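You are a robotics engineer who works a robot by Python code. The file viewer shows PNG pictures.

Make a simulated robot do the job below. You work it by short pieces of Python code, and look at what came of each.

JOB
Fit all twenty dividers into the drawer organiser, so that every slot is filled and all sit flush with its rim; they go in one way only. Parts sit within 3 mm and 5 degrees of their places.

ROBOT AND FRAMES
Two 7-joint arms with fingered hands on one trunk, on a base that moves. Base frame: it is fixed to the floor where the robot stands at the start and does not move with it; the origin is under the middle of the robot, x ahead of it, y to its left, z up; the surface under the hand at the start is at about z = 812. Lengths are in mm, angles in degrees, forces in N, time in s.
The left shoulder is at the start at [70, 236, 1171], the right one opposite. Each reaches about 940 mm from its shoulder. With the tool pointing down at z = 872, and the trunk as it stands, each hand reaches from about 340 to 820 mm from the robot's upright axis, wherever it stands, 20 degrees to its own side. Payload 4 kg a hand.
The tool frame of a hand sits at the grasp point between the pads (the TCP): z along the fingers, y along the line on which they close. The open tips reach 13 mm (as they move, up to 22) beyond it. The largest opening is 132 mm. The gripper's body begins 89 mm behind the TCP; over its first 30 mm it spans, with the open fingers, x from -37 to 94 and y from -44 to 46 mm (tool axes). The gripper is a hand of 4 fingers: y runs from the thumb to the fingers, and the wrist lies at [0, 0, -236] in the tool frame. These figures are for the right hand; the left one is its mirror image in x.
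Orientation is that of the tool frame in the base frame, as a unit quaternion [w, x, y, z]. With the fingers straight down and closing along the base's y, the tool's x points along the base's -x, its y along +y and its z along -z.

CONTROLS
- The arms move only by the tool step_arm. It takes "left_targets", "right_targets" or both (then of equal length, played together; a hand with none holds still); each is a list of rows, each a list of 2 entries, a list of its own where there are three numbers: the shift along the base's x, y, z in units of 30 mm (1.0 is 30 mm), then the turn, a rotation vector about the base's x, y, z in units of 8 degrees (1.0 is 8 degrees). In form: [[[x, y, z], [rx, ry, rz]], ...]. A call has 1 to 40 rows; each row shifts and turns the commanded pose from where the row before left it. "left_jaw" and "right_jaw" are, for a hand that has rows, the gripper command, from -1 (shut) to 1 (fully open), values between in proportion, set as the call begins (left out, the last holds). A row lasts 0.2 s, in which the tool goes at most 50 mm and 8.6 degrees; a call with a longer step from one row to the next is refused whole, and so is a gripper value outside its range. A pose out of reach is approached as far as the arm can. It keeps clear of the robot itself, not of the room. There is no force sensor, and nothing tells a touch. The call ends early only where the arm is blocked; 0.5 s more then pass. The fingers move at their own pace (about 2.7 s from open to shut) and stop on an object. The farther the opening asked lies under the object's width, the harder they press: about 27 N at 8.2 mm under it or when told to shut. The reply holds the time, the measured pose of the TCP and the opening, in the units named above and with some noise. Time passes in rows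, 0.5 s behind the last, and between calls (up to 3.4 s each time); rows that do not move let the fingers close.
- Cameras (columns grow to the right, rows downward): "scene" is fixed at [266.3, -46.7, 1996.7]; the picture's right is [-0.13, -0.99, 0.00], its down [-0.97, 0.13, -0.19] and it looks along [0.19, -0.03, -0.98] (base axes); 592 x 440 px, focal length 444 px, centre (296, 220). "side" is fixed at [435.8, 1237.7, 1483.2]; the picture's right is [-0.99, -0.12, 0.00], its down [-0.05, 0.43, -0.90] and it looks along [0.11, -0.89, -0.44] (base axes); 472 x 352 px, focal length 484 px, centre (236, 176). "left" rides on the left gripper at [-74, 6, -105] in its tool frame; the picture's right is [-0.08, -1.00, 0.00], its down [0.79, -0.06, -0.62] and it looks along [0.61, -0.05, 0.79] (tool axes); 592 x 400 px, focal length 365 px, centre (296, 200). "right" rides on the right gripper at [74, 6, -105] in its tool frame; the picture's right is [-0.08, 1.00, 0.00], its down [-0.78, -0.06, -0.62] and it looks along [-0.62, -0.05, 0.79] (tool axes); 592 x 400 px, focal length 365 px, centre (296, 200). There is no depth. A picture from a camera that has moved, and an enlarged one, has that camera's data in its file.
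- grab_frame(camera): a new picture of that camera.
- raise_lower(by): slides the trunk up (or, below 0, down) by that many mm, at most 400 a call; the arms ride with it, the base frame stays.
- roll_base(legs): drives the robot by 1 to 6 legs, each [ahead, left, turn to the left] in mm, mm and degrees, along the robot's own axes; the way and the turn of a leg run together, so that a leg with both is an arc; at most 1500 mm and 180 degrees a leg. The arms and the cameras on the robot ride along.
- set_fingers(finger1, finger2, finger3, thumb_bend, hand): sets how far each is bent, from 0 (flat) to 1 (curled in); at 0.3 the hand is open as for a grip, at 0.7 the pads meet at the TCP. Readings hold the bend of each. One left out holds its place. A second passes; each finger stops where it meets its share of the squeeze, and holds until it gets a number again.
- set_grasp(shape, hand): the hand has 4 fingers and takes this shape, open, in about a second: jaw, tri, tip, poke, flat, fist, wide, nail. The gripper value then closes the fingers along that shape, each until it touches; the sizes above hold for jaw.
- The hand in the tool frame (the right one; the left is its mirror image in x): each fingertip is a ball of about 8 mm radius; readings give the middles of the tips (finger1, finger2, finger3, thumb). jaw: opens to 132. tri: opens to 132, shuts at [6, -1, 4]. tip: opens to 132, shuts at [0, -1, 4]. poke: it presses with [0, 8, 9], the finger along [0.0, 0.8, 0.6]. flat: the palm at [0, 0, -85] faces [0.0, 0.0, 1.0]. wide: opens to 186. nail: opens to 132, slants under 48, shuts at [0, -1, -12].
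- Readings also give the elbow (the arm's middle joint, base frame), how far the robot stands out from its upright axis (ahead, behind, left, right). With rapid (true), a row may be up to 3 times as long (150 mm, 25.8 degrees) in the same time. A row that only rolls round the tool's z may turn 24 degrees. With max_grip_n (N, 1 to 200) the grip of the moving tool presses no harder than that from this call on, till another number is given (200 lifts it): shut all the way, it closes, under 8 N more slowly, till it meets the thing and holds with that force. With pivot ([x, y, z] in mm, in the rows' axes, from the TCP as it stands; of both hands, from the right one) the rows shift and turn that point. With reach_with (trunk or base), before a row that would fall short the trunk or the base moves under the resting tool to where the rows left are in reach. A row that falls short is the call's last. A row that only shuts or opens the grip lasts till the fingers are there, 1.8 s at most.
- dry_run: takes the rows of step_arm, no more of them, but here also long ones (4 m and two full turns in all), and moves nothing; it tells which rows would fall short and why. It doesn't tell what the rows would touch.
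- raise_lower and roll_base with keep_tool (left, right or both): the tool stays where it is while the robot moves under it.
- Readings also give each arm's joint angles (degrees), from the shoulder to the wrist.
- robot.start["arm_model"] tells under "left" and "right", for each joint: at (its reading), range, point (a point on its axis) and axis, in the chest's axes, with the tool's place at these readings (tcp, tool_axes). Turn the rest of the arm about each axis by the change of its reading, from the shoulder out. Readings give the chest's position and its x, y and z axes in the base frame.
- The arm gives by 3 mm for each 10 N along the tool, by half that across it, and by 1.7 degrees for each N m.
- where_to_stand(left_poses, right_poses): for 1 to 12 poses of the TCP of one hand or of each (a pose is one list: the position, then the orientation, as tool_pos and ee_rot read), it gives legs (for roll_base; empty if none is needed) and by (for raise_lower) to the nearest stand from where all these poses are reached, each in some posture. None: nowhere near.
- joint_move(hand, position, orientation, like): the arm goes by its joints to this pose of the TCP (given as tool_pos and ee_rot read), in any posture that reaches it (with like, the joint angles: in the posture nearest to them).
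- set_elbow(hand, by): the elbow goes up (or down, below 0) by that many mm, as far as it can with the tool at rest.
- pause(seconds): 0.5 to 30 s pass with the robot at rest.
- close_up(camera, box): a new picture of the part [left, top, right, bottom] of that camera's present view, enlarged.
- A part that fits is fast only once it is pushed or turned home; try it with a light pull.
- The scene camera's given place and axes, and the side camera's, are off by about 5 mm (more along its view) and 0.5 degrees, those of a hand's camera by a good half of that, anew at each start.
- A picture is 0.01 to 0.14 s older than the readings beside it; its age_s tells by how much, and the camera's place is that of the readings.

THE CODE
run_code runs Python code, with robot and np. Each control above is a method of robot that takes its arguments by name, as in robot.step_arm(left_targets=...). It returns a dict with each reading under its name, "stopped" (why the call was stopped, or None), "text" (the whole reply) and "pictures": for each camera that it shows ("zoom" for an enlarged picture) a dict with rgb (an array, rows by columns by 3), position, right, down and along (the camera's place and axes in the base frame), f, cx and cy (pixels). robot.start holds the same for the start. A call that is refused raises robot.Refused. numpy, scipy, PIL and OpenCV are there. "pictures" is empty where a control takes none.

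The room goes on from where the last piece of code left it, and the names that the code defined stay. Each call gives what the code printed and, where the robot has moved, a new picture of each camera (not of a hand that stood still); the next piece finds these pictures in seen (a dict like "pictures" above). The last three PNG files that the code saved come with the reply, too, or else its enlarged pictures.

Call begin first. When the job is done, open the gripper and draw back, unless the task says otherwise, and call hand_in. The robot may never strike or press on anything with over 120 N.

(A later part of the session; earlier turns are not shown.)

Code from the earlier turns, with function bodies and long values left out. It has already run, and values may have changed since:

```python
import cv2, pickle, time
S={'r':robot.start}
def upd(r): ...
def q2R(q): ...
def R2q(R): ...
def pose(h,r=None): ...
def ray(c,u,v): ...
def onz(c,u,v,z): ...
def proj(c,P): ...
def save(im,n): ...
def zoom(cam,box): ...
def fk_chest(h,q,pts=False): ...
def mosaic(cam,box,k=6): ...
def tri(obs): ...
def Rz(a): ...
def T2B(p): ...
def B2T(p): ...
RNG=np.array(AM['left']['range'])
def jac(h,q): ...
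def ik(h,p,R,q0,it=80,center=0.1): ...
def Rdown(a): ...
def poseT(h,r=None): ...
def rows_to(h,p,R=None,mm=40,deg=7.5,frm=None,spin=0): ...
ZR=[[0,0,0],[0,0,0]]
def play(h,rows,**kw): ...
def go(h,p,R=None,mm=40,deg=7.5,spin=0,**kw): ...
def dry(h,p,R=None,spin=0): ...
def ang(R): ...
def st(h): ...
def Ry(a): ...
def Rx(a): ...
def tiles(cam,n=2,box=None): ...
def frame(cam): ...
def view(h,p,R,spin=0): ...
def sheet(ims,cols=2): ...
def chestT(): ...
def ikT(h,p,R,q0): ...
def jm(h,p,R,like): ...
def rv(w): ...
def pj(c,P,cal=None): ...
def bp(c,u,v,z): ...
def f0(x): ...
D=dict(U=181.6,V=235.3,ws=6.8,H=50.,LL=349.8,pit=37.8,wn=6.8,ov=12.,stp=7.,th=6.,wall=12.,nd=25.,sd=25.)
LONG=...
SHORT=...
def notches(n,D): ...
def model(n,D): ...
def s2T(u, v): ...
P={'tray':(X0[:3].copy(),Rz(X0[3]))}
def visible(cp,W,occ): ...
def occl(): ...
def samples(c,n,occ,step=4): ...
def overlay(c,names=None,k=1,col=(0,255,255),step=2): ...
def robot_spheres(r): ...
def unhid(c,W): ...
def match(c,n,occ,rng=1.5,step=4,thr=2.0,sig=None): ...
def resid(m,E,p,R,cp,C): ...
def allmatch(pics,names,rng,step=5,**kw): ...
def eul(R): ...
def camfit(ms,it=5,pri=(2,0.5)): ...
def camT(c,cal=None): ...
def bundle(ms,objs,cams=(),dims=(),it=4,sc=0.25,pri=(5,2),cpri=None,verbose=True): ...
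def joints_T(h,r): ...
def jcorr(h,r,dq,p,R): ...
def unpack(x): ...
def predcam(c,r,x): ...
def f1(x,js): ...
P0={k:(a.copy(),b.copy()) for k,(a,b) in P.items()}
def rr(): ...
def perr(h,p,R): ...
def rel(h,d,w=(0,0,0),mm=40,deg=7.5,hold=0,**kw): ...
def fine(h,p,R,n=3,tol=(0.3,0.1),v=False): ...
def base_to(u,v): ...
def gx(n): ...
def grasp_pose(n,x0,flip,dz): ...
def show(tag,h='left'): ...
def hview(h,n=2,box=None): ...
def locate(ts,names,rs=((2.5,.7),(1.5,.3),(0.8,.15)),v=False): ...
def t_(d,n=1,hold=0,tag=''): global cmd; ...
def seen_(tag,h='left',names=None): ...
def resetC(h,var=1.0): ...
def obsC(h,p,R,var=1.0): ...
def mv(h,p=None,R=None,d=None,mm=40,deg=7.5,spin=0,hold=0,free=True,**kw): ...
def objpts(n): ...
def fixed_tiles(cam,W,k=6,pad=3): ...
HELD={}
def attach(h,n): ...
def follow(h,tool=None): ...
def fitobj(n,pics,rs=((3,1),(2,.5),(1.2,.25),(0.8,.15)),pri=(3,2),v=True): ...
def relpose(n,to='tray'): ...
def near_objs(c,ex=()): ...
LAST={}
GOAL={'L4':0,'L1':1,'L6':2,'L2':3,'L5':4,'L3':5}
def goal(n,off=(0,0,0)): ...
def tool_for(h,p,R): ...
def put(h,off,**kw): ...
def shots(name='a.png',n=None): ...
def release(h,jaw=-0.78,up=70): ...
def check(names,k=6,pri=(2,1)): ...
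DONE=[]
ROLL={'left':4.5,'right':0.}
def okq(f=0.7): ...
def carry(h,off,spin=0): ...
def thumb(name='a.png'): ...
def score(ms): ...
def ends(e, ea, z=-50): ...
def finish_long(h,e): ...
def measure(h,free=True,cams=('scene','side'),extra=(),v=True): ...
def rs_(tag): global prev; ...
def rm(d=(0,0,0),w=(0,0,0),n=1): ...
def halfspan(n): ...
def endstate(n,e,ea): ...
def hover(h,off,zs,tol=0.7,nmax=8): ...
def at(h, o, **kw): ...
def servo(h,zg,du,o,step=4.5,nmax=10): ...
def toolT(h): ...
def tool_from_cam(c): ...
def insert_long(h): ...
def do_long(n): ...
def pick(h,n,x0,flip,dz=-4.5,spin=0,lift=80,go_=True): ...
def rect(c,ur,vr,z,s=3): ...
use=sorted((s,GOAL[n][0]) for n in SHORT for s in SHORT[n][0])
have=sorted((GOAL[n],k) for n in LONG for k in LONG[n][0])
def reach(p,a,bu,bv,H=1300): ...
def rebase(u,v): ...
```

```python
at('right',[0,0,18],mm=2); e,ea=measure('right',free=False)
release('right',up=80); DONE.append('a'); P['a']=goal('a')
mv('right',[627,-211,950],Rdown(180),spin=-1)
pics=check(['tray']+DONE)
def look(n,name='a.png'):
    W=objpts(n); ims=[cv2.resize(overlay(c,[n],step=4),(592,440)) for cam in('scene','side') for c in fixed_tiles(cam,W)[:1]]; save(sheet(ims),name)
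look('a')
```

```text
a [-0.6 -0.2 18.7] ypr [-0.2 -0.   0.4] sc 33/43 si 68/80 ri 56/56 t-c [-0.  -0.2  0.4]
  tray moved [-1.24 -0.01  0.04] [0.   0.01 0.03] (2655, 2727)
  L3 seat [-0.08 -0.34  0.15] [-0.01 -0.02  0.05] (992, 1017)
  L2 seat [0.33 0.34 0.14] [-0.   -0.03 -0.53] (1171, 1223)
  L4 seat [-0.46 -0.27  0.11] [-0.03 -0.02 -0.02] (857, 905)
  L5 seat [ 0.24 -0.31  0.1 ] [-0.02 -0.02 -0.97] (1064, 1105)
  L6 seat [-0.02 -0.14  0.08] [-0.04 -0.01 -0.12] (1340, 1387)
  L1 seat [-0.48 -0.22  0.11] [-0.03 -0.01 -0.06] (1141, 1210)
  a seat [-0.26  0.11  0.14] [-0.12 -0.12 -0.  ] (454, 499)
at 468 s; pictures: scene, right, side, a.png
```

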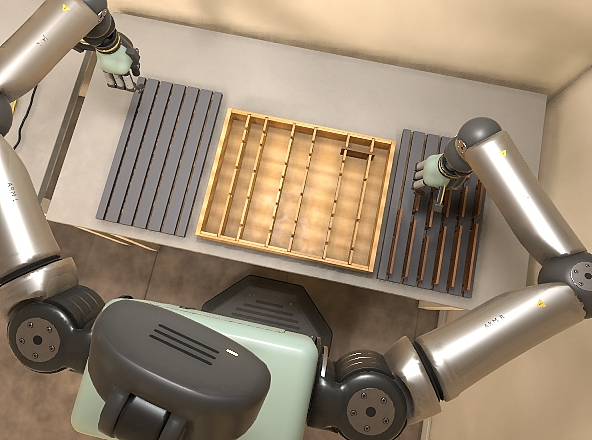

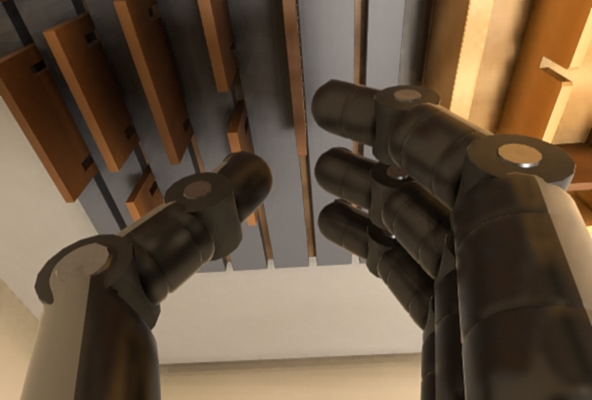

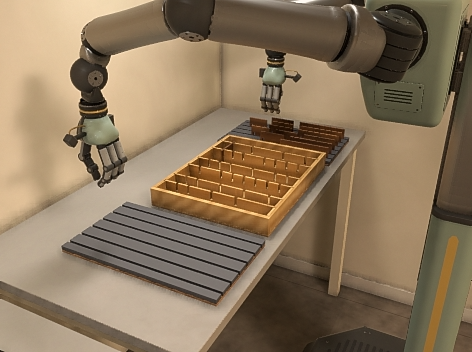

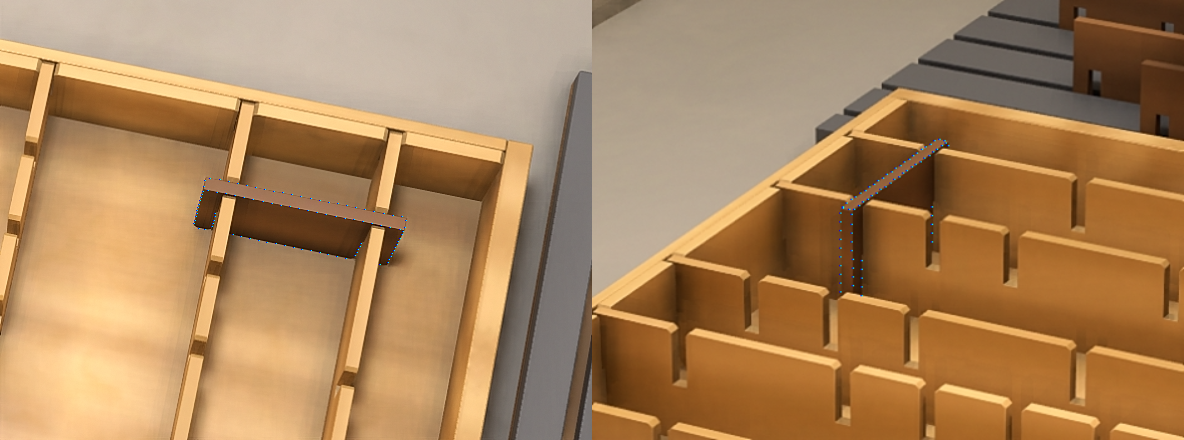

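```python
ROLL['right']=3.8
def seat(n):
    tp,tR=goal(n); return tR.T@(P[n][0]-tp),eul(tR.T@P[n][1])
def quiet_check(names):
    import io,contextlib
    with contextlib.redirect_stdout(io.StringIO()): check(names)
def verify(n):
    quiet_check(['tray']+list(LONG)); W=objpts(n); pics=fixed_tiles('scene',W)+fixed_tiles('side',W); ms=fitobj(n,pics,rs=((2,.5),(1.2,.25),(.8,.15)),v=False)
    q=(sum(int((np.abs(m['res'])<0.35).sum()) for m in ms),sum(m['tot'] for m in ms)); e,ea=seat(n)
    print('SEAT',n,e,ea,q,'tray',(P['tray'][0]-P0['tray'][0]).round(1),eul(P0['tray'][1].T@P['tray'][1]).round(2)); LAST.update(pics=pics,n=n)
    assert abs(e[2])<0.8 and abs(ea[1])<0.6 and q[0]>0.75*q[1],'not seated'
def insert_short(h,zf):
    n=HELD[h]['n']; hover(h,[0,0],(61,55))
    e,ea,o=servo(h,45.5,0,[0,0,43],nmax=4)
    e,ea,o=servo(h,31.5,0,[0,0,28.5],step=14,nmax=4)
    e,ea,o=servo(h,22,0,[0,0,zf],nmax=5)
    release(h,up=80); DONE.append(n); P[n]=goal(n)
def do_short(n,base=None):
    h='right'; rev=bool(SHORT[n][3]); sp=notches(n,D)[0]*2
    zf=17.5 if len(SHORT[n][0])==2 and sp>65 else 19.8
    pick(h,n,0,1,spin=1 if rev else -1)
    if base: mv(h,[560,-100,960]); rebase(*base); follow(h)
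    carry(h,[0,0,80],spin=-1 if rev else 1); insert_short(h,zf)
    if base: mv(h,[580,50,960]); rebase(90,150)
    mv(h,[580,-230,960],Rdown(250)); verify(n)
try:
    for n in 'cfk': do_short(n)
finally: shots()
```

```text
pick c e [ 0.61  1.01 -0.34] w 2.4 2.5 lift e [ 1.13 -2.16  0.06]
 G [ 1.06 -0.05 -5.5 ] [179.91   0.47 176.35] {'scene': (37, 39), 'side': (104, 121), 'right': (44, 47)}
right T [637.3 -27.7 927.6] a -89.59 z [-3.6  -0.56] w 2.5 q [ 100   29 -119   91  -68   11  -28] elb [ 478. -226. 1351.] t 479.6
 c [-0.3 -1.8 78.2] ypr [ 0.6  0.3 -0.2] sc 45/51 si 119/126 ri 53/54 t-c [ 1.1 -0.3 -1. ]
 c [-0.3  0.2 61.1] ypr [ 0.1  0.4 -0. ] sc 51/51 si 118/126 ri 52/54 t-c [-0.1 -0.4  0. ]
 c [ 0.1 -0.5 54.5] ypr [-0.4 -0.3  0.3] sc 50/51 si 113/118 ri 52/52 t-c [ 0.3  0.1 -0.2]
 c [-0.4  0.2 43.5] ypr [ 0.1  0.4 -0.1] sc 48/51 si 110/115 ri 53/53 t-c [-0.2 -0.5  0.4]
 c [ 0.2 -0.2 28.8] ypr [ 1.2  1.1 -0.5] sc 48/51 si 85/96 ri 54/56 t-c [0.3 0.1 0.4]
 c [-0.4  0.1 17.2] ypr [ 0.8  0.2 -0.7] sc 50/53 si 78/88 ri 53/53 t-c [-0.  -0.4 -0.6]
SEAT c [-0.3  -0.5   0.01] [ 0.8  -0.24 -0.02] (198, 228) tray [-1.2 -0.   0. ] [0.   0.01 0.03]
pick f e [-1.7  -0.15 -1.15] w 0.0 0.0 lift e [-1.9  -1.43  0.35]
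 G [-1.38  0.61 -4.62] [-179.51   -0.83  176.84] {'scene': (45, 50), 'side': (99, 115), 'right': (65, 68)}
right T [710.6 126.3 930.3] a -89.37 z [-3.3   0.48] w 0.5 q [  96    0 -120   57  -68   24  -31] elb [ 506.  -55. 1336.] t 507.2
 f [-1.2  0.5 81.1] ypr [-0.3 -0.  -0.5] si 109/112 ri 66/66 t-c [-0.4 -0.4  0.4]
 f [ 0.6 -0.  59.3] ypr [0.2 0.1 0.1] si 97/108 ri 64/64 t-c [ 0.1  0.3 -1. ]
 f [ 1.3 -0.2 54.3] ypr [0.2 0.1 0.1] si 94/110 ri 61/64 t-c [ 0.1  0.9 -0.6]
 f [ 0.7 -1.2 43.3] ypr [0.2 0.1 0.4] si 97/107 ri 66/67 t-c [1.1 0.7 0.2]
 f [ 0.8  0.6 29.2] ypr [0.3 0.2 0.3] si 64/82 ri 61/66 t-c [-0.7  0.8  0.9]
 f [ 0.8 -0.4 21.6] ypr [0.2 0.2 0.3] si 60/75 ri 65/66 t-c [0.3 0.7 1.8]
SEAT f [ 0.36 -0.45  0.12] [ 0.11 -0.11 -0.2 ] (173, 214) tray [-1.2 -0.   0. ] [0.   0.   0.02]
pick k e [-0.59  0.62  0.04] w 1.0 1.1 lift e [-1.34 -2.21  1.19]
 G [-0.71 -0.34 -4.91] [-179.19   -0.04  175.65] {'scene': (64, 68), 'side': (100, 114), 'right': (63, 65)}
right T [634.6 124.  931.4] a -89.04 z [-4.35 -0.05] w 1.2 q [  96    9 -114   80  -70   14  -19] elb [ 508. -103. 1344.] t 535.8
 k [-2.3  0.3 81.8] ypr [ 0.   0.2 -0.4] sc 31/32 si 100/111 ri 65/67 t-c [-0.1 -1.   0.6]
 k [-0.4 -0.  61.8] ypr [ 0.   0.1 -0.2] sc 32/32 si 99/116 ri 66/67 t-c [ 0.1 -0.2  0.5]
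 k [ 0.8 -0.9 55.4] ypr [ 0.   0.2 -0.2] sc 31/32 si 98/112 ri 67/67 t-c [0.5 0.6 0.4]
 k [ 0.9 -1.  42.4] ypr [-0.1 -0.3  0.3] sc 31/32 si 98/110 ri 67/67 t-c [ 1.   0.9 -0.6]
 k [ 0.8 -0.8 28.5] ypr [ 0.  -0.4 -0.1] sc 23/23 si 85/89 ri 66/66 t-c [ 0.8  0.8 -0. ]
 k [ 1.1 -0.8 20.2] ypr [0.1 0.5 0.3] sc 21/32 si 73/81 ri 71/72 t-c [0.7 1.  0.2]
SEAT k [ 0.23 -0.51  0.07] [ 0.06 -0.02  0.01] (185, 216) tray [-1.2  0.   0. ] [0.   0.   0.02]
at 550 s; pictures: scene, right, side, a.png
```

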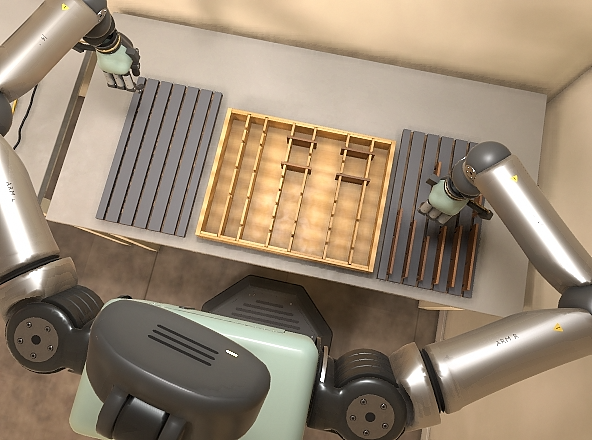

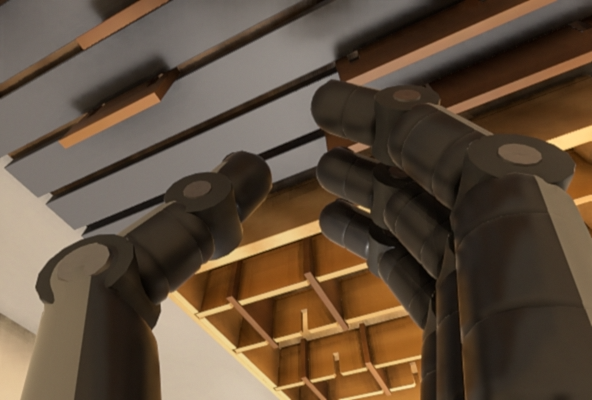

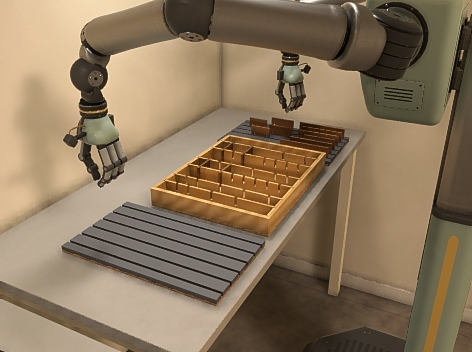

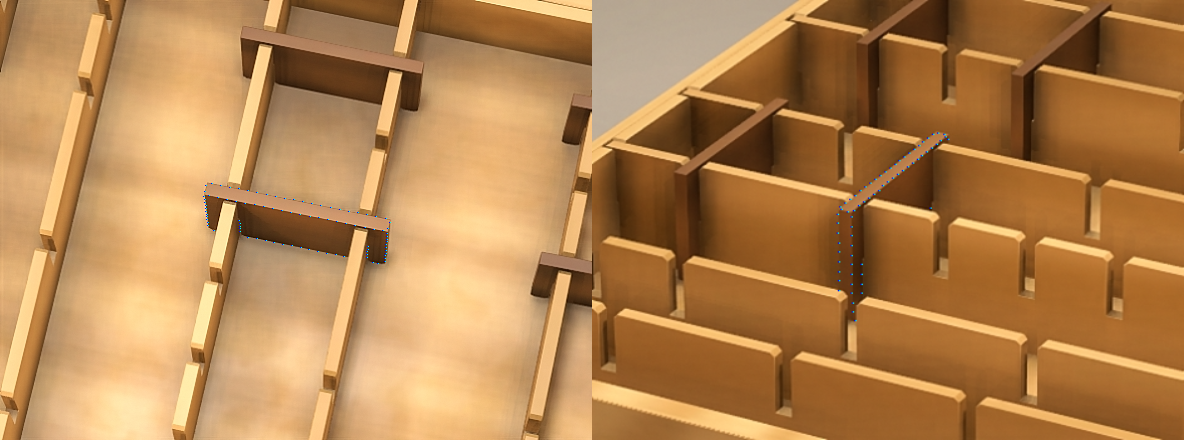

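```python
try:
    for n in 'ghmb': do_short(n); print(S['r']['stands out'])
finally: shots()
```

```text
pick g e [1.8  1.34 0.77] w 1.3 1.4 lift e [ 1.82  0.94 -0.55]
 G [ 1.42  0.31 -3.49] [-179.41   -0.37  175.89] {'scene': (24, 25), 'side': (123, 148), 'right': (53, 53)}
right T [672.4  55.1 933.1] a -89.22 z [-3.9   0.61] w 1.4 q [  99   15 -118   77  -68   17  -28] elb [ 505. -143. 1345.] t 563.5
 g [ 1.6  0.3 81. ] ypr [-0.6 -0.6 -0.4] sc 64/84 si 125/130 ri 55/55 t-c [-0.2  0.5  0.6]
 g [-0.9 -0.5 61.6] ypr [-0.2  0.2 -0. ] sc 65/85 si 113/129 ri 60/60 t-c [ 0.2 -0.6  0. ]
 g [-1.6 -1.  55.7] ypr [-0.2  0.3  0. ] sc 70/86 si 117/129 ri 58/58 t-c [ 0.8 -1.2  0.4]
 g [ 0.3 -0.3 43.1] ypr [0.3 0.2 0.3] sc 65/86 si 112/119 ri 50/50 t-c [0.2 0.2 0. ]
 g [ 0.1  0.6 27.3] ypr [0.3 0.2 0.5] sc 63/76 si 84/98 ri 56/58 t-c [-0.8 -0.1 -1.1]
 g [-0.  -1.  18.5] ypr [-0.   0.5  0.7] sc 56/73 si 75/90 ri 59/59 t-c [ 0.8 -0.3  0.8]
SEAT g [-0.1  -0.57  0.12] [ 0.05 -0.05 -0.46] (241, 259) tray [-1.2  0.   0. ] [0.   0.   0.02]
[700.0, 288.0, 509.0, 605.0]
pick h e [ 0.09 -0.53  0.73] w 2.6 2.5 lift e [-0.84 -2.64  1.11]
 G [-0.06  0.7  -3.15] [179.74  -0.36 176.24] {'scene': (65, 65), 'side': (102, 121), 'right': (40, 44)}
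right T [523.  -30.8 932.1] a -89.95 z [-3.86  0.48] w 2.5 q [ 102   39 -119  118  -67    3  -13] elb [ 444. -279. 1356.] t 590.3
 h [-2.1  0.  81.1] ypr [-0.1 -0.2 -0.3] sc 12/13 si 113/118 ri 49/50 t-c [-0.1 -1.  -0.1]
 h [ 0.6 -0.3 61. ] ypr [-0.1 -0.2 -0.3] sc 11/12 si 121/124 ri 50/50 t-c [ 0.1  0.4 -0.5]
 h [-0.3  0.3 54.7] ypr [-0.   0.5  0.2] sc 11/13 si 116/119 ri 47/48 t-c [-0.3 -0.4  0.1]
 h [-0.1 -0.1 43.3] ypr [ 0.3  0.2 -0. ] sc 10/12 si 101/108 ri 48/48 t-c [-0.  -0.2  0.3]
 h [-0.5  0.1 30.2] ypr [-0.1 -0.1 -0.1] sc 10/12 si 74/85 ri 48/48 t-c [-0.3 -0.5  1.4]
 h [-0.  -0.1 18.9] ypr [-0.1 -0.1  0.2] sc 10/12 si 67/77 ri 47/47 t-c [-0.1 -0.1  1.5]
SEAT h [-0.62 -0.47 -0.08] [-0.6   0.08  0.4 ] (150, 188) tray [-1.2  0.   0. ] [0.   0.   0.02]
[701.0, 288.0, 510.0, 608.0]
pick m e [-0.26 -1.    1.27] w 3.4 3.2 lift e [-0.38 -1.4   0.81]
 G [-0.28  0.43 -3.63] [-179.58    0.18  174.6 ] {'scene': (66, 71), 'side': (106, 122), 'right': (54, 57)}
right T [449.2 -30.2 930.2] a -89.44 z [-5.31 -0.21] w 3.2 q [  99   42 -115  130  -72   -2   -4] elb [ 439. -291. 1337.] t 616.6
 m [ 1.1 -3.7 77.5] ypr [ 0.4  0.3 -0.4] sc 10/12 si 113/114 ri 59/59 t-c [ 1.3  0.5 -0.7]
 m [-0.7 -0.1 62.2] ypr [-0.3  0.4  0. ] sc 11/12 si 111/116 ri 67/69 t-c [-0.1 -1.   0.4]
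 m [-2.2  0.8 55.5] ypr [ 0.3 -0.3  0.2] sc 11/12 si 125/130 ri 65/66 t-c [-0.6 -1.1  0.4]
 m [-0.   0.9 62.1] ypr [-0.2  0.3  0.1] sc 10/11 si 117/124 ri 62/64 t-c [-0.7 -0.1  0.9]
 m [-0.8  0.1 43.3] ypr [-0.1  0.1  0.2] sc 10/11 si 99/104 ri 59/60 t-c [-0.1 -0.8  0.4]
 m [-0.   0.8 29.4] ypr [-0.2  0.2  0.2] sc 9/11 si 96/102 ri 66/67 t-c [-0.8 -0.1  0.8]
 m [-0.8 -0.2 18.6] ypr [-0.2 -0.3  0.4] sc 10/11 si 69/82 ri 46/48 t-c [-0.1 -0.9  1. ]
SEAT m [-0.52 -0.64 -0.06] [-0.11  0.15 -0.16] (159, 185) tray [-1.2  0.   0. ] [0.   0.   0.02]
[700.0, 288.0, 509.0, 611.0]
pick b e [-0.44 -0.66  1.25] w 0.9 0.9 lift e [-1.8   0.36 -0.14]
 G [-0.61  0.85 -5.06] [179.77   0.74 175.9 ] {'scene': (34, 51), 'side': (214, 222), 'right': (80, 81)}
right T [558.6  78.3 929.3] a -90.07 z [-4.24 -0.65] w 0.9 q [ 100   19 -115  104  -68    8   -7] elb [ 497. -172. 1354.] t 644.3
 b [-1.9  1.  79.8] ypr [-0.   0.2  0.2] sc 139/150 si 176/191 ri 80/81 t-c [-0.6 -0.9 -0.1]
 b [-1.2 -0.2 59.2] ypr [ 0.   0.2 -0.1] sc 125/138 si 171/189 ri 79/80 t-c [ 0.2 -0.7 -1.1]
 b [-0.6 -0.6 54.5] ypr [ 0.   0.2 -0.1] sc 130/141 si 170/189 ri 79/79 t-c [ 0.4 -0.5 -0.4]
 b [ 0.9  0.  41.9] ypr [0.1 0.4 0.1] sc 119/130 si 162/174 ri 78/80 t-c [-0.1  0.5 -0.8]
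 b [ 0.2 -0.3 28.7] ypr [ 0.1  0.2 -0. ] sc 110/115 si 126/146 ri 78/80 t-c [ 0.2 -0.   0.5]
 b [-0.4 -0.1 19.6] ypr [ 0.1 -0.1 -0.1] sc 101/110 si 105/130 ri 78/79 t-c [ 0.1 -0.7  0.3]
SEAT b [ 0.03 -0.47  0.04] [ 0.03 -0.02  0.16] (327, 350) tray [-1.2 -0.  -0. ] [0.   0.   0.02]
[700.0, 288.0, 509.0, 607.0]
at 657 s; pictures: scene, right, side, a.png
```

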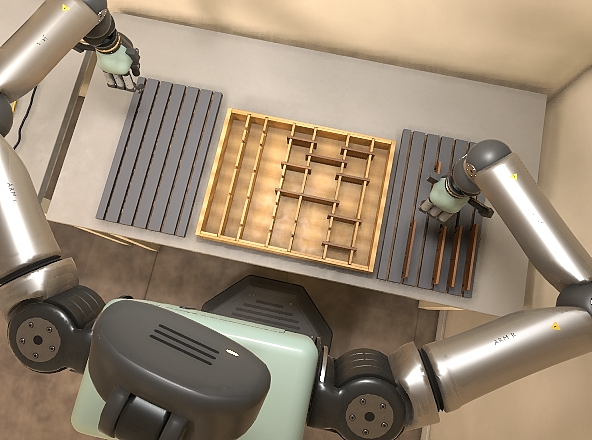

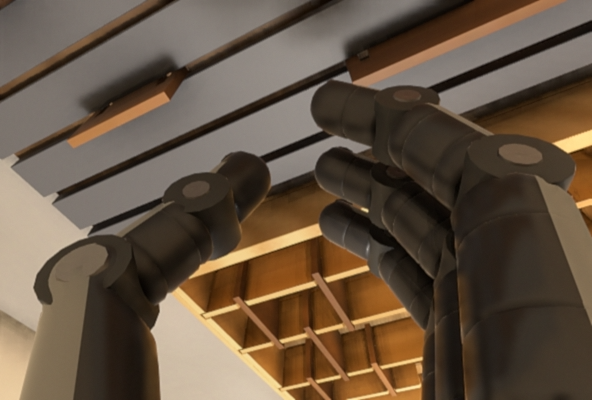

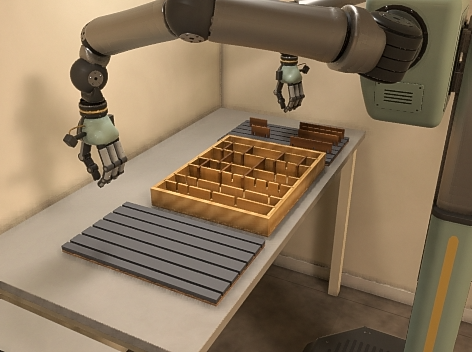

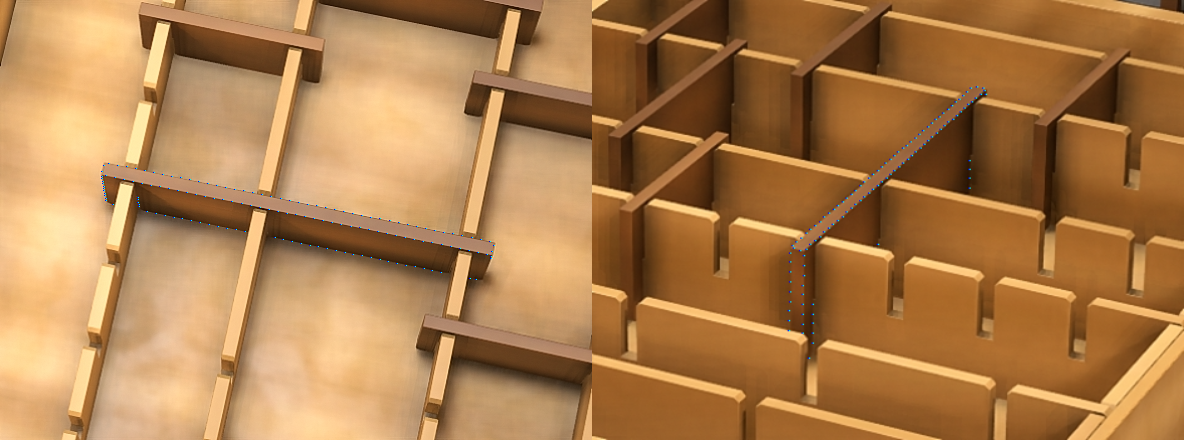

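```python
try:
    for n in 'lidn': do_short(n)
finally: shots()
```

```text
pick l e [-0.58 -0.38  0.06] w 3.1 2.1 lift e [-0.79 -0.91 -1.4 ]
 G [-0.42 -0.01 -4.72] [179.6    0.15 174.08] {'scene': (233, 237), 'side': (188, 208), 'right': (81, 81)}
right T [444.6 164.2 931. ] a -90.43 z [-5.81 -0.08] w 2.1 q [  96    8 -108  114  -70    3   16] elb [ 508. -103. 1336.] t 672.4
 l [ 0.4 -0.4 81.3] ypr [0.  0.5 0.3] sc 56/56 si 174/174 ri 76/76 t-c [0.3 0.2 0.4]
 l [-0.3  1.9 61. ] ypr [-0.   0.1  0.1] sc 38/47 si 170/175 ri 71/75 t-c [-1.   0.  -0.2]
 l [ 0.1  0.8 54.2] ypr [-0.  -0.   0.1] sc 42/46 si 164/172 ri 74/74 t-c [-0.5  0.1 -0.5]
 l [ 0.9  0.2 42.2] ypr [-0.1 -0.  -0.2] sc 46/47 si 137/147 ri 69/70 t-c [-0.3  0.9 -0.8]
 l [ 1.8 -1.1 28.6] ypr [-0.2 -0.3  0.6] sc 44/45 si 122/139 ri 69/71 t-c [0.8 1.7 0. ]
 l [ 0.8 -0.6 19. ] ypr [-0.3  0.3  0.3] sc 36/43 si 114/120 ri 72/73 t-c [ 0.3  0.5 -1.1]
SEAT l [ 0.43 -0.51  0.03] [-0.2  -0.01 -0.06] (237, 280) tray [-1.2  0.  -0. ] [0.   0.   0.02]
pick i e [-0.99  0.96  0.69] w 3.0 3.0 lift e [-1.21  1.48 -0.07]
 G [-0.74 -0.31 -4.05] [179.28   0.16 174.33] {'scene': (71, 72), 'side': (178, 200), 'right': (70, 70)}
right T [520.  219.1 934.3] a -90.52 z [-5.54 -0.28] w 3.0 q [  97   -1 -111   92  -68   11    4] elb [ 508.  -47. 1350.] t 700.3
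 i [-0.1 -1.1 83. ] ypr [-0.2 -0.5  0. ] sc 79/80 si 151/169 ri 69/69 t-c [0.4 0.3 0.8]
 i [ 0.7 -0.8 59.8] ypr [0.6 0.7 0.2] sc 85/90 si 151/159 ri 65/67 t-c [ 0.5  0.4 -0.5]
 i [-0.2 -0.5 54.7] ypr [ 0.1  0.1 -0.2] sc 76/79 si 153/162 ri 67/68 t-c [ 0.4 -0.1 -0.3]
 i [ 0.4  0.5 41.7] ypr [ 0.2  0.2 -0.2] sc 71/77 si 132/144 ri 63/65 t-c [-0.5  0.7 -1. ]
 i [ 1.2  0.2 27.2] ypr [ 0.3  0.3 -0.1] sc 70/71 si 107/127 ri 71/71 t-c [-0.3  0.9 -1.5]
 i [ 0.4 -0.7 18.5] ypr [0.3 0.1 0.3] sc 66/68 si 94/110 ri 70/71 t-c [ 0.6  0.1 -1.5]
SEAT i [-0.14 -0.49  0.09] [ 0.34 -0.03  0.2 ] (262, 296) tray [-1.2  0.   0. ] [0.   0.   0.02]
pick d e [ 1.28  0.47 -0.03] w 4.8 4.8 lift e [ 0.23 -1.35 -0.65]
 G [-0.4  -0.14 -5.58] [179.55   0.58 177.12] {'scene': (128, 135), 'side': (206, 230), 'right': (76, 76)}
right T [596.4 216.8 930.4] a -90.17 z [-3.06 -0.36] w 4.8 q [  95   -3 -110   77  -72   12   -9] elb [ 503.  -36. 1328.] t 730.2
 d [-3.2 -0.3 80.3] ypr [ 0.1 -0.1 -1.2] sc 123/126 si 151/168 ri 69/71 t-c [ 0.4 -1.1  0. ]
 d [-0.2 -2.1 60.9] ypr [ 0.1  0.2 -0.2] sc 120/122 si 149/168 ri 72/72 t-c [ 1.1 -0.1  0. ]
 d [ 0.1 -1.1 54. ] ypr [ 0.1 -0.1  0.3] sc 119/129 si 148/169 ri 72/72 t-c [ 0.7 -0.1 -0.8]
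 d [ 0.1 -1.  42.3] ypr [0.1 0.1 0.3] sc 114/125 si 138/155 ri 72/72 t-c [ 1.   0.  -0.8]
 d [ 0.9 -0.1 27.3] ypr [ 0.2  0.  -0. ] sc 111/115 si 96/122 ri 71/72 t-c [ 0.1  0.8 -1. ]
 d [ 1.1 -0.3 20. ] ypr [0.1 0.7 0.1] sc 93/101 si 86/109 ri 69/69 t-c [0.2 0.7 0.4]
SEAT d [ 0.17 -0.07  0.08] [ 0.25 -0.01 -0.02] (290, 333) tray [-1.2  0.  -0. ] [ 0.   -0.    0.03]
pick n e [ 0.04  1.67 -1.72] w 1.4 1.8 lift e [ 0.73 -0.18 -0.47]
 G [-0.   -0.02 -6.84] [-179.06   -0.46  175.77] {'scene': (309, 320), 'side': (186, 258), 'right': (71, 72)}
right T [484.6  79.2 928.3] a -88.80 z [-4.44  0.42] w 1.5 q [  97   23 -111  118  -71    1    2] elb [ 488. -192. 1337.] t 759.6
 n [-0.9 -2.3 80.2] ypr [-1.  -0.2 -0.2] sc 73/77 si 172/191 ri 80/80 t-c [ 1.  -0.4  0.1]
 n [ 0.1 -1.1 62.1] ypr [-0.1 -0.  -0. ] sc 66/77 si 179/192 ri 79/79 t-c [0.7 0.  0.7]
 n [ 0.2 -0.3 56.1] ypr [-0.2  0.  -0.1] sc 72/75 si 179/192 ri 79/80 t-c [0.3 0.4 0.7]
 n [ 0.7  0.2 41.1] ypr [-0.1 -0.  -0.4] sc 66/75 si 157/176 ri 80/81 t-c [-0.4  0.5 -1.8]
 n [ 0.3  0.  28.4] ypr [-0.6  0.2  0.1] sc 71/74 si 131/152 ri 72/82 t-c [-0.3  0.5 -0.2]
 n [ 1.1 -0.3 20.4] ypr [-0.3  2.4  0.5] sc 62/66 si 126/142 ri 72/74 t-c [-0.2  1.5  0.4]
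  caught [[-1.0, -0.2, 17.3], [-0.9, 0.5, 23.6]] -> [ 0.5 -0.4 19.8]
 n [ 1.2 -1.  20.1] ypr [-0.2  1.8  0.9] sc 56/74 si 133/143 ri 72/74 t-c [0.2 1.  0.1]
 n [ 1.6 -1.  20.3] ypr [-0.1  1.3  0.7] sc 70/76 si 134/144 ri 74/74 t-c [0.2 1.  0.6]
  caught [[0.5, -0.6, 18.7], [0.5, -0.2, 22.0]] -> [ 0.2 -0.2 19.5]
 n [ 1.4 -0.8 20.2] ypr [-0.2  1.2  0.5] sc 69/75 si 131/143 ri 75/75 t-c [0.1 1.2 1.4]
SEAT n [-0.06 -0.28 -0.04] [-0.07  0.01  0.01] (271, 325) tray [-1.2  0.  -0. ] [ 0.   -0.    0.03]
at 774 s; pictures: scene, right, side, a.png
```

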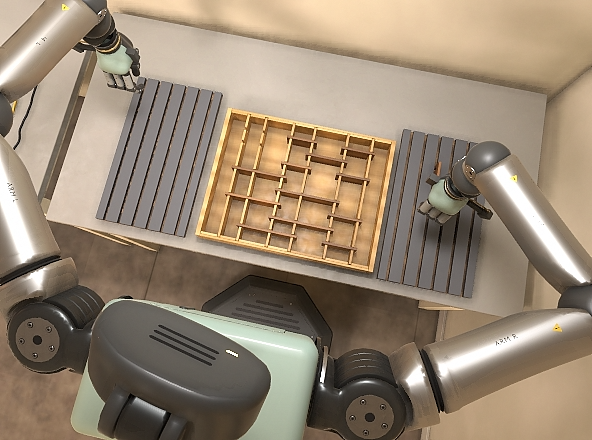

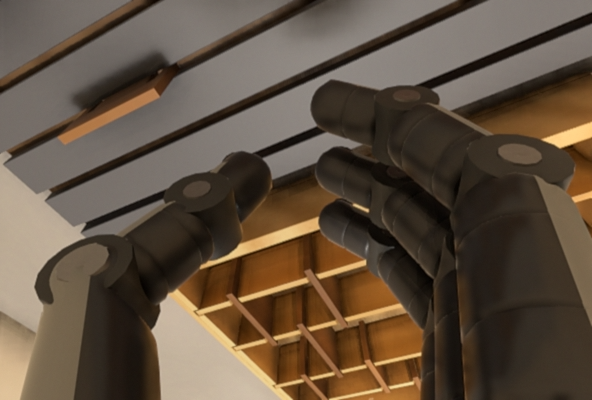

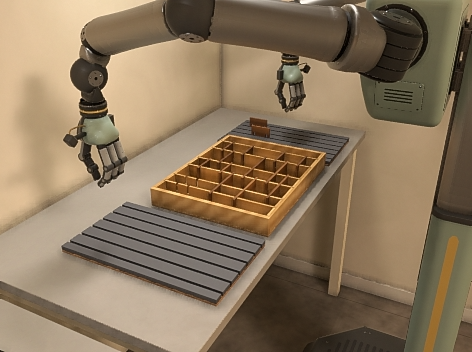

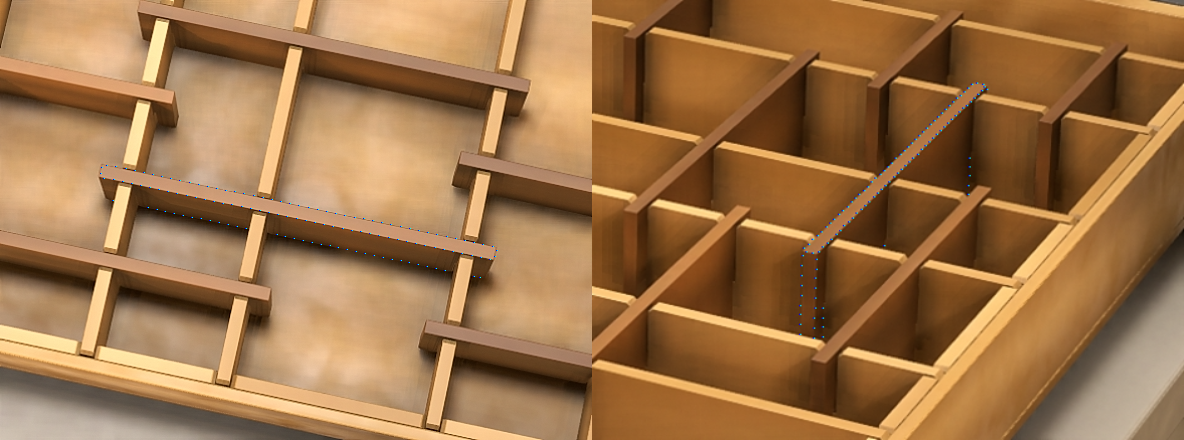

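```python
try:
    for n in 'ej': do_short(n,base=(100,290))
finally: shots()
```

```text
pick e e [1.04 0.52 0.14] w 1.9 2.1 lift e [-0.83 -0.63  1.24]
 G [ 0.86 -0.09 -3.26] [-179.68   -0.34  174.69] {'scene': (40, 40), 'side': (84, 105), 'right': (69, 70)}
base [ 97.11 280.56   0.  ] -19.6 [700.0, 288.0, 512.0, 555.0]
right T [711.4 261.8 932.7] a -89.46 z [-5.36  0.11] w 2.0 q [  98   -3 -126   57  -64   31  -27] elb [ 514.   91. 1345.] t 793.3
 e [-0.3 -1.9 81.5] ypr [ 0.3  0.4 -0.6] si 98/99 ri 75/78 t-c [ 0.3 -0.4 -0.1]
 e [-0.2  0.2 61.4] ypr [ 0.3 -0.  -0. ] si 95/102 ri 74/78 t-c [-0.   0.1  0. ]
 e [ 0.9  0.4 55.3] ypr [-0.2  0.1 -0. ] si 93/101 ri 77/78 t-c [-0.3  0.5  0.2]
 e [-0.5  0.2 43.4] ypr [-0.1  0.  -0.1] si 86/94 ri 72/79 t-c [-0.2 -0.5  0.3]
 e [-0.4 -0.  28.9] ypr [-0.9 -0.8  0.3] si 60/75 ri 72/74 t-c [-0.3 -0.4  0.6]
 e [-0.8 -0.5 20.7] ypr [-0.7 -0.6  0.4] si 45/64 ri 72/73 t-c [ 0.1 -0.6  1. ]
base [ 92.36 151.72   0.  ] -19.8 [700.0, 288.0, 509.0, 525.0]
SEAT e [ 0.02 -0.11  0.12] [-0.64  0.14 -0.17] (179, 196) tray [-1.2  0.  -0. ] [ 0.   -0.    0.03]
pick j e [-2.12 -1.08  2.44] w 2.6 2.5 lift e [-0.69  0.92  2.07]
 G [-1.71  0.08 -3.37] [-179.6     0.5   175.84] {'scene': (55, 57), 'side': (93, 104), 'right': (64, 66)}
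base [ 98.68 292.48   0.  ] -19.7 [701.0, 288.0, 510.0, 556.0]
right T [673.4 259.3 931. ] a -89.44 z [-4.3  -0.36] w 3.1 q [ 101    4 -123   74  -63   23  -20] elb [ 516.   61. 1361.] t 828.5
 j [ 0.1 -2.3 80. ] ypr [-0.6  0.3 -0.6] si 96/102 ri 68/71 t-c [ 0.7 -0.2  0. ]
 j [ 0.7  1.3 62.2] ypr [ 0.   0.1 -0.1] si 98/101 ri 77/78 t-c [-0.8  0.3  0.7]
 j [-1.3  1.2 54.3] ypr [-0.1 -0.1 -0.1] si 99/102 ri 77/78 t-c [-0.9 -1.  -0.6]
 j [-0.8  0.1 42.8] ypr [ 0.2 -0.1 -0. ] si 90/93 ri 76/77 t-c [-0.2 -0.7 -0.1]
 j [-0.6  0.4 28.6] ypr [ 0.2 -0.4  0.2] si 61/69 ri 70/74 t-c [-0.4 -0.6  0.1]
 j [-0.8  0.3 19. ] ypr [ 0.  -0.3 -0.2] si 55/64 ri 68/76 t-c [-0.3 -0.7 -0.7]
base [ 90.75 150.29   0.  ] -19.6 [701.0, 288.0, 508.0, 528.0]
SEAT j [-0.29 -0.37  0.23] [-0.05  0.11 -0.15] (176, 195) tray [-1.2  0.  -0. ] [ 0.   -0.    0.03]
at 845 s; pictures: scene, side, a.png
```

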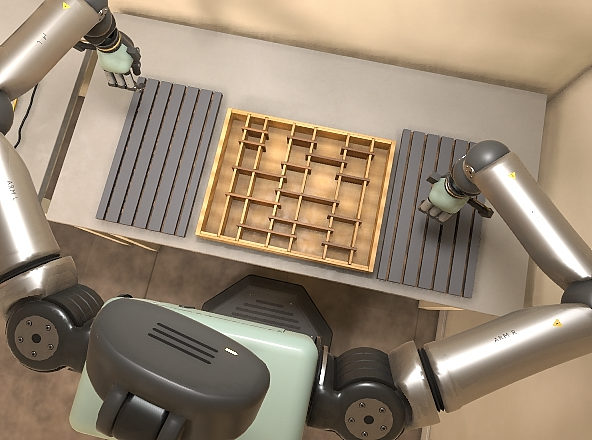

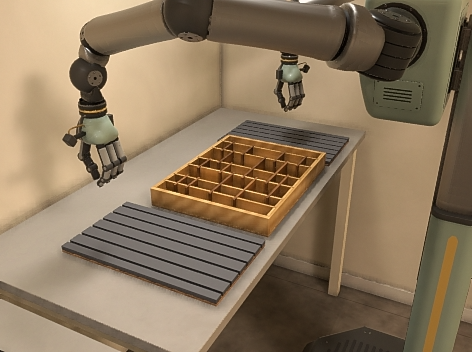

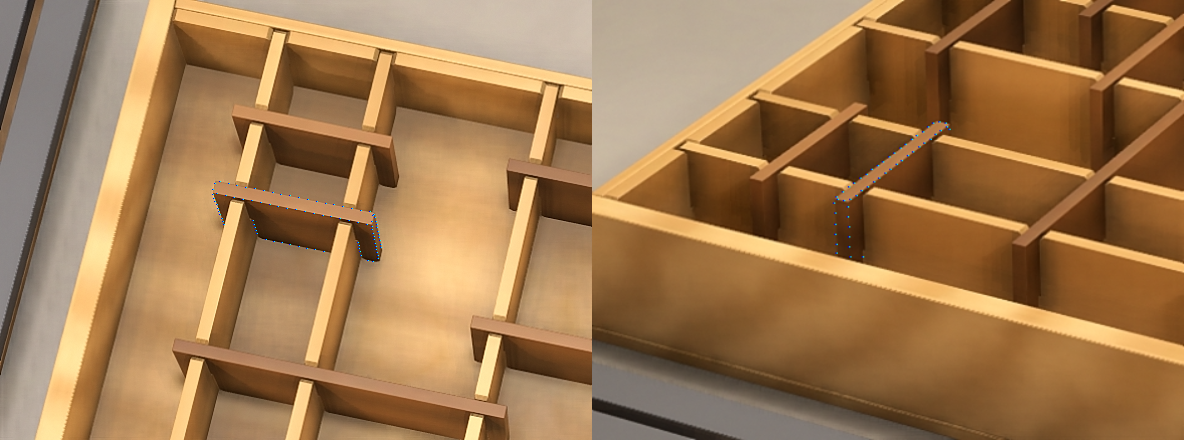

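```python
mv('right',[520,-260,1100],Rdown(200),jaw=1); mv('left',[640,620,1120],Rdown(-60),jaw=1); upd(robot.pause(seconds=3)); st('left'); st('right')
MF=mosaic('scene',[185,95,405,285]); MF['cam']='scene'; MF['r']=rr()
MG=mosaic('side',[140,125,335,245]); MG['cam']='side'; MG['r']=rr()
for rng,s_ in((2,.5),(1.2,.25),(.8,.15)):
    ms=allmatch([MF,MG],list(P),rng,step=3); bundle(ms,list(P),sc=s_,pri=(2,1),verbose=False)
for n in DONE:
    e,ea=seat(n); E=endstate(n,e,ea); q=(sum(int((np.abs(m['res'])<0.35).sum()) for m in ms if m['n']==n),sum(m['tot'] for m in ms if m['n']==n))
    print(n,e.round(1),ea.round(1),'end heights',E[:,2].round(1),q)
print(len(DONE),'tray moved',P['tray'][0]-P0['tray'][0])
save(rect(MF,(385,775),(-140,360),855,s=2.5),'a.png'); save(MG['rgb'],'b.png')
```

```text
left T [ 640.   618.7 1118.8] a -60.07 z [0.04 0.11] w 132.1 q [ 130   52 -133   81  -84   24  -39] elb [ 350.  650. 1444.] t 852.3
right T [ 518.7 -259.  1101.4] a -160.07 z [ 0.15 -0.07] w 131.8 q [ 149   67 -143  118  -84   19   22] elb [ 262. -394. 1428.] t 852.3
L3 [ 0.2 -0.4  0.2] [-0.  -0.   0.1] end heights [0.2 0.1] (524, 542)
L2 [0.4 0.3 0.2] [-0.  -0.  -1.8] end heights [0.2 0.2] (416, 527)
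L4 [0.  0.  0.2] [-0.1  0.   0. ] end heights [0.2 0.2] (540, 555)
L5 [0.5 0.3 0.2] [-0.  -0.  -1.9] end heights [0.2 0.2] (405, 412)
L6 [0.4 0.3 0.2] [ 0.  -0.  -0.1] end heights [0.2 0.2] (484, 519)
L1 [-0.  -0.   0.2] [-0.1  0.  -0.1] end heights [0.1 0.2] (524, 540)
a [-0.1 -0.3  0.1] [ 0.2 -0.1 -0.1] end heights [0.2 0. ] (180, 219)
c [-0.1 -0.5  0.1] [ 0.5 -0.2  0. ] end heights [ 0.2 -0. ] (196, 229)
f [ 0.1 -0.4  0.2] [-0.   0.  -0.1] end heights [0.1 0.2] (166, 202)
k [ 0.  -0.5  0. ] [ 0.1 -0.1  0. ] end heights [ 0.1 -0. ] (159, 201)
g [ 0.2 -0.8  0. ] [ 0.1 -0.1 -0. ] end heights [ 0.1 -0. ] (232, 252)
h [-0.4 -0.5 -0.1] [-0.6  0.1  0.6] end heights [-0.2 -0.1] (147, 185)
m [-0.3 -0.7  0. ] [-0.1  0.2  0. ] end heights [-0.1  0.1] (155, 185)
b [ 0.1 -0.6 -0. ] [ 0.  -0.   0.2] end heights [ 0.  -0.1] (317, 347)
l [ 0.6 -0.5  0. ] [-0.1 -0.  -0.2] end heights [ 0. -0.] (226, 281)
i [-0.1 -0.6  0.1] [ 0.3 -0.   0.3] end heights [0.1 0. ] (264, 296)
d [ 0.  -0.2  0.1] [0. 0. 0.] end heights [0.1 0.1] (295, 333)
n [-0.1 -0.3 -0.1] [-0.  -0.  -0.2] end heights [-0.  -0.1] (269, 325)
e [-0.   0.   0.2] [-0.5  0.1 -0.2] end heights [0.1 0.2] (175, 196)
j [-0.3 -0.4  0.2] [ 0.   0.1 -0.2] end heights [0.2 0.2] (176, 195)
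20 tray moved [-1.24  0.   -0.02]
at 852 s; pictures: scene, right, left, side, a.png, b.png
```

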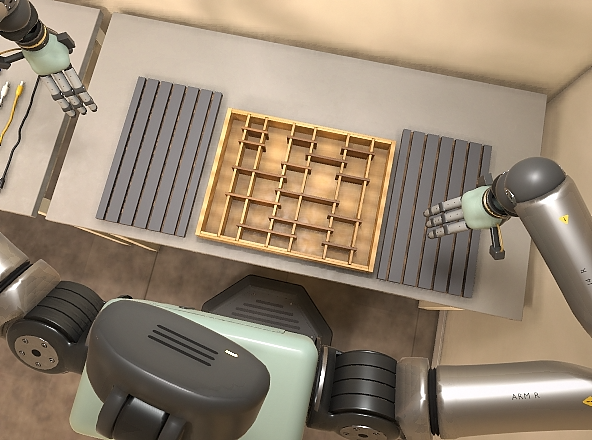

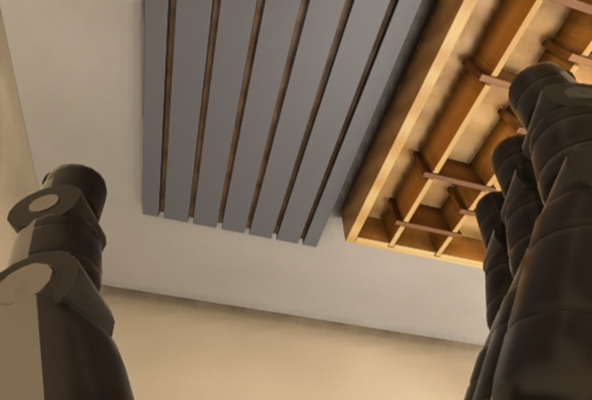

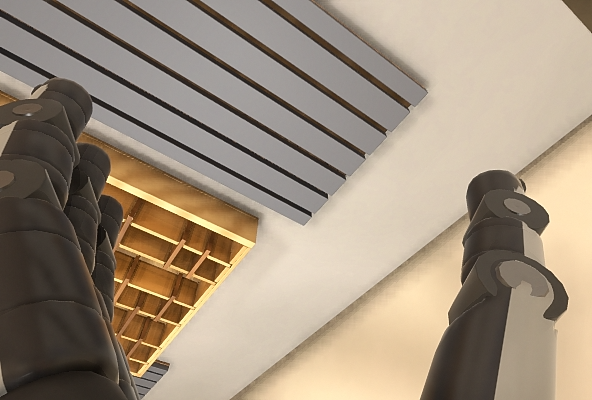

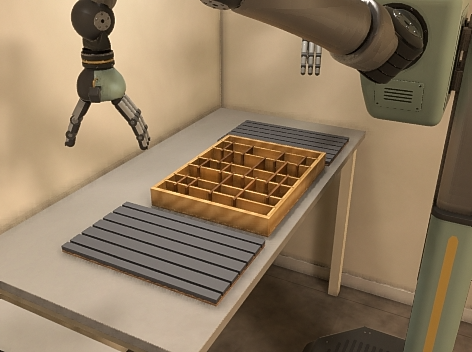

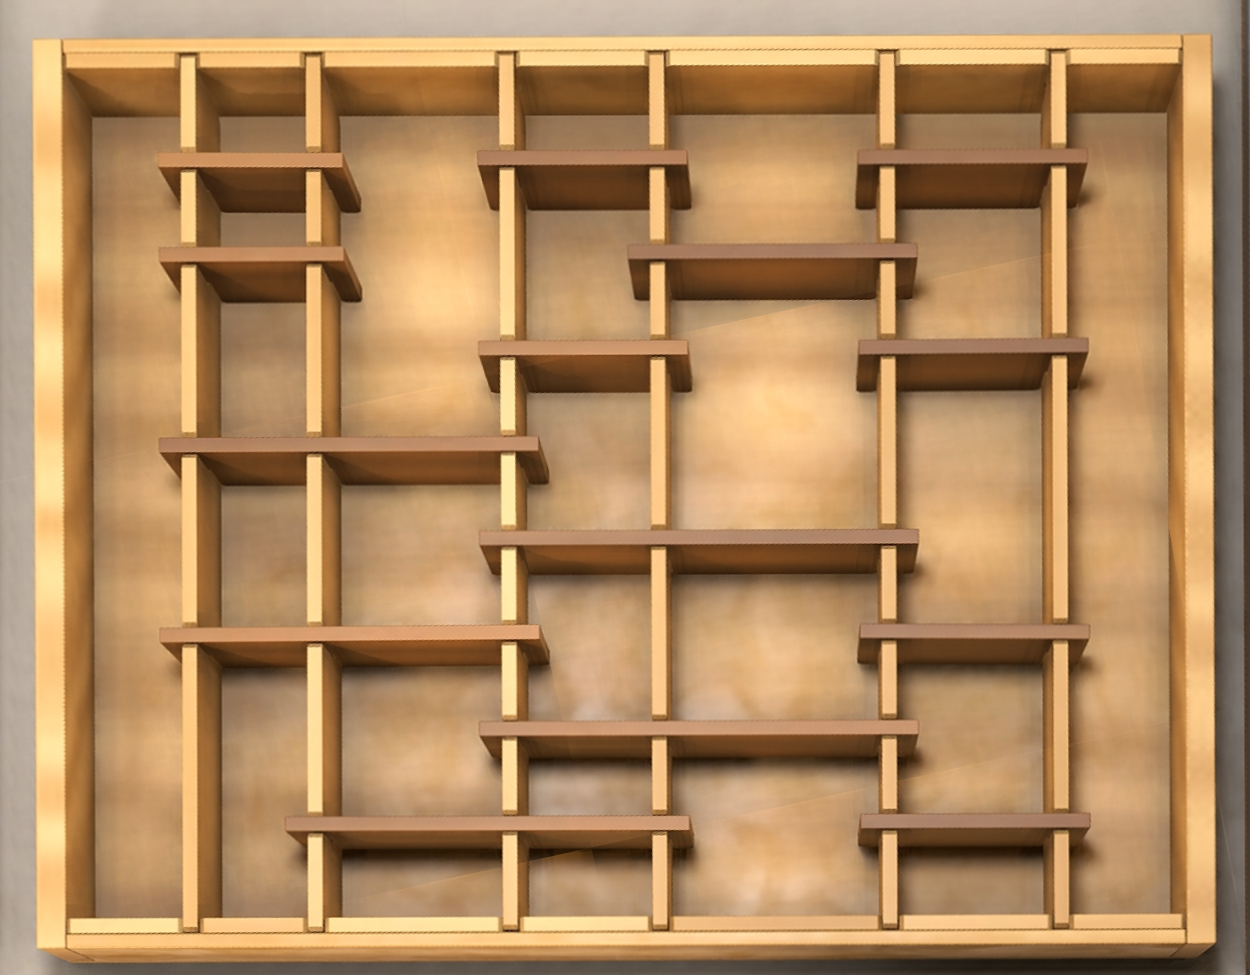

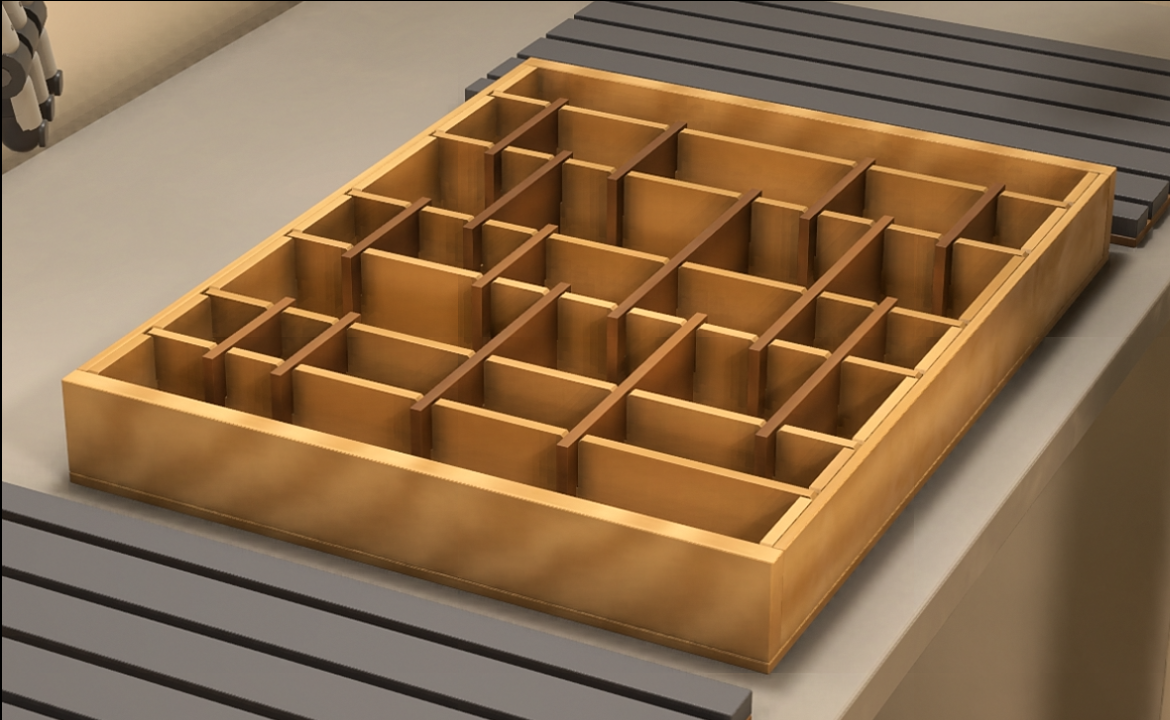

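Request:
hand_in()

```text
Handed in.
```

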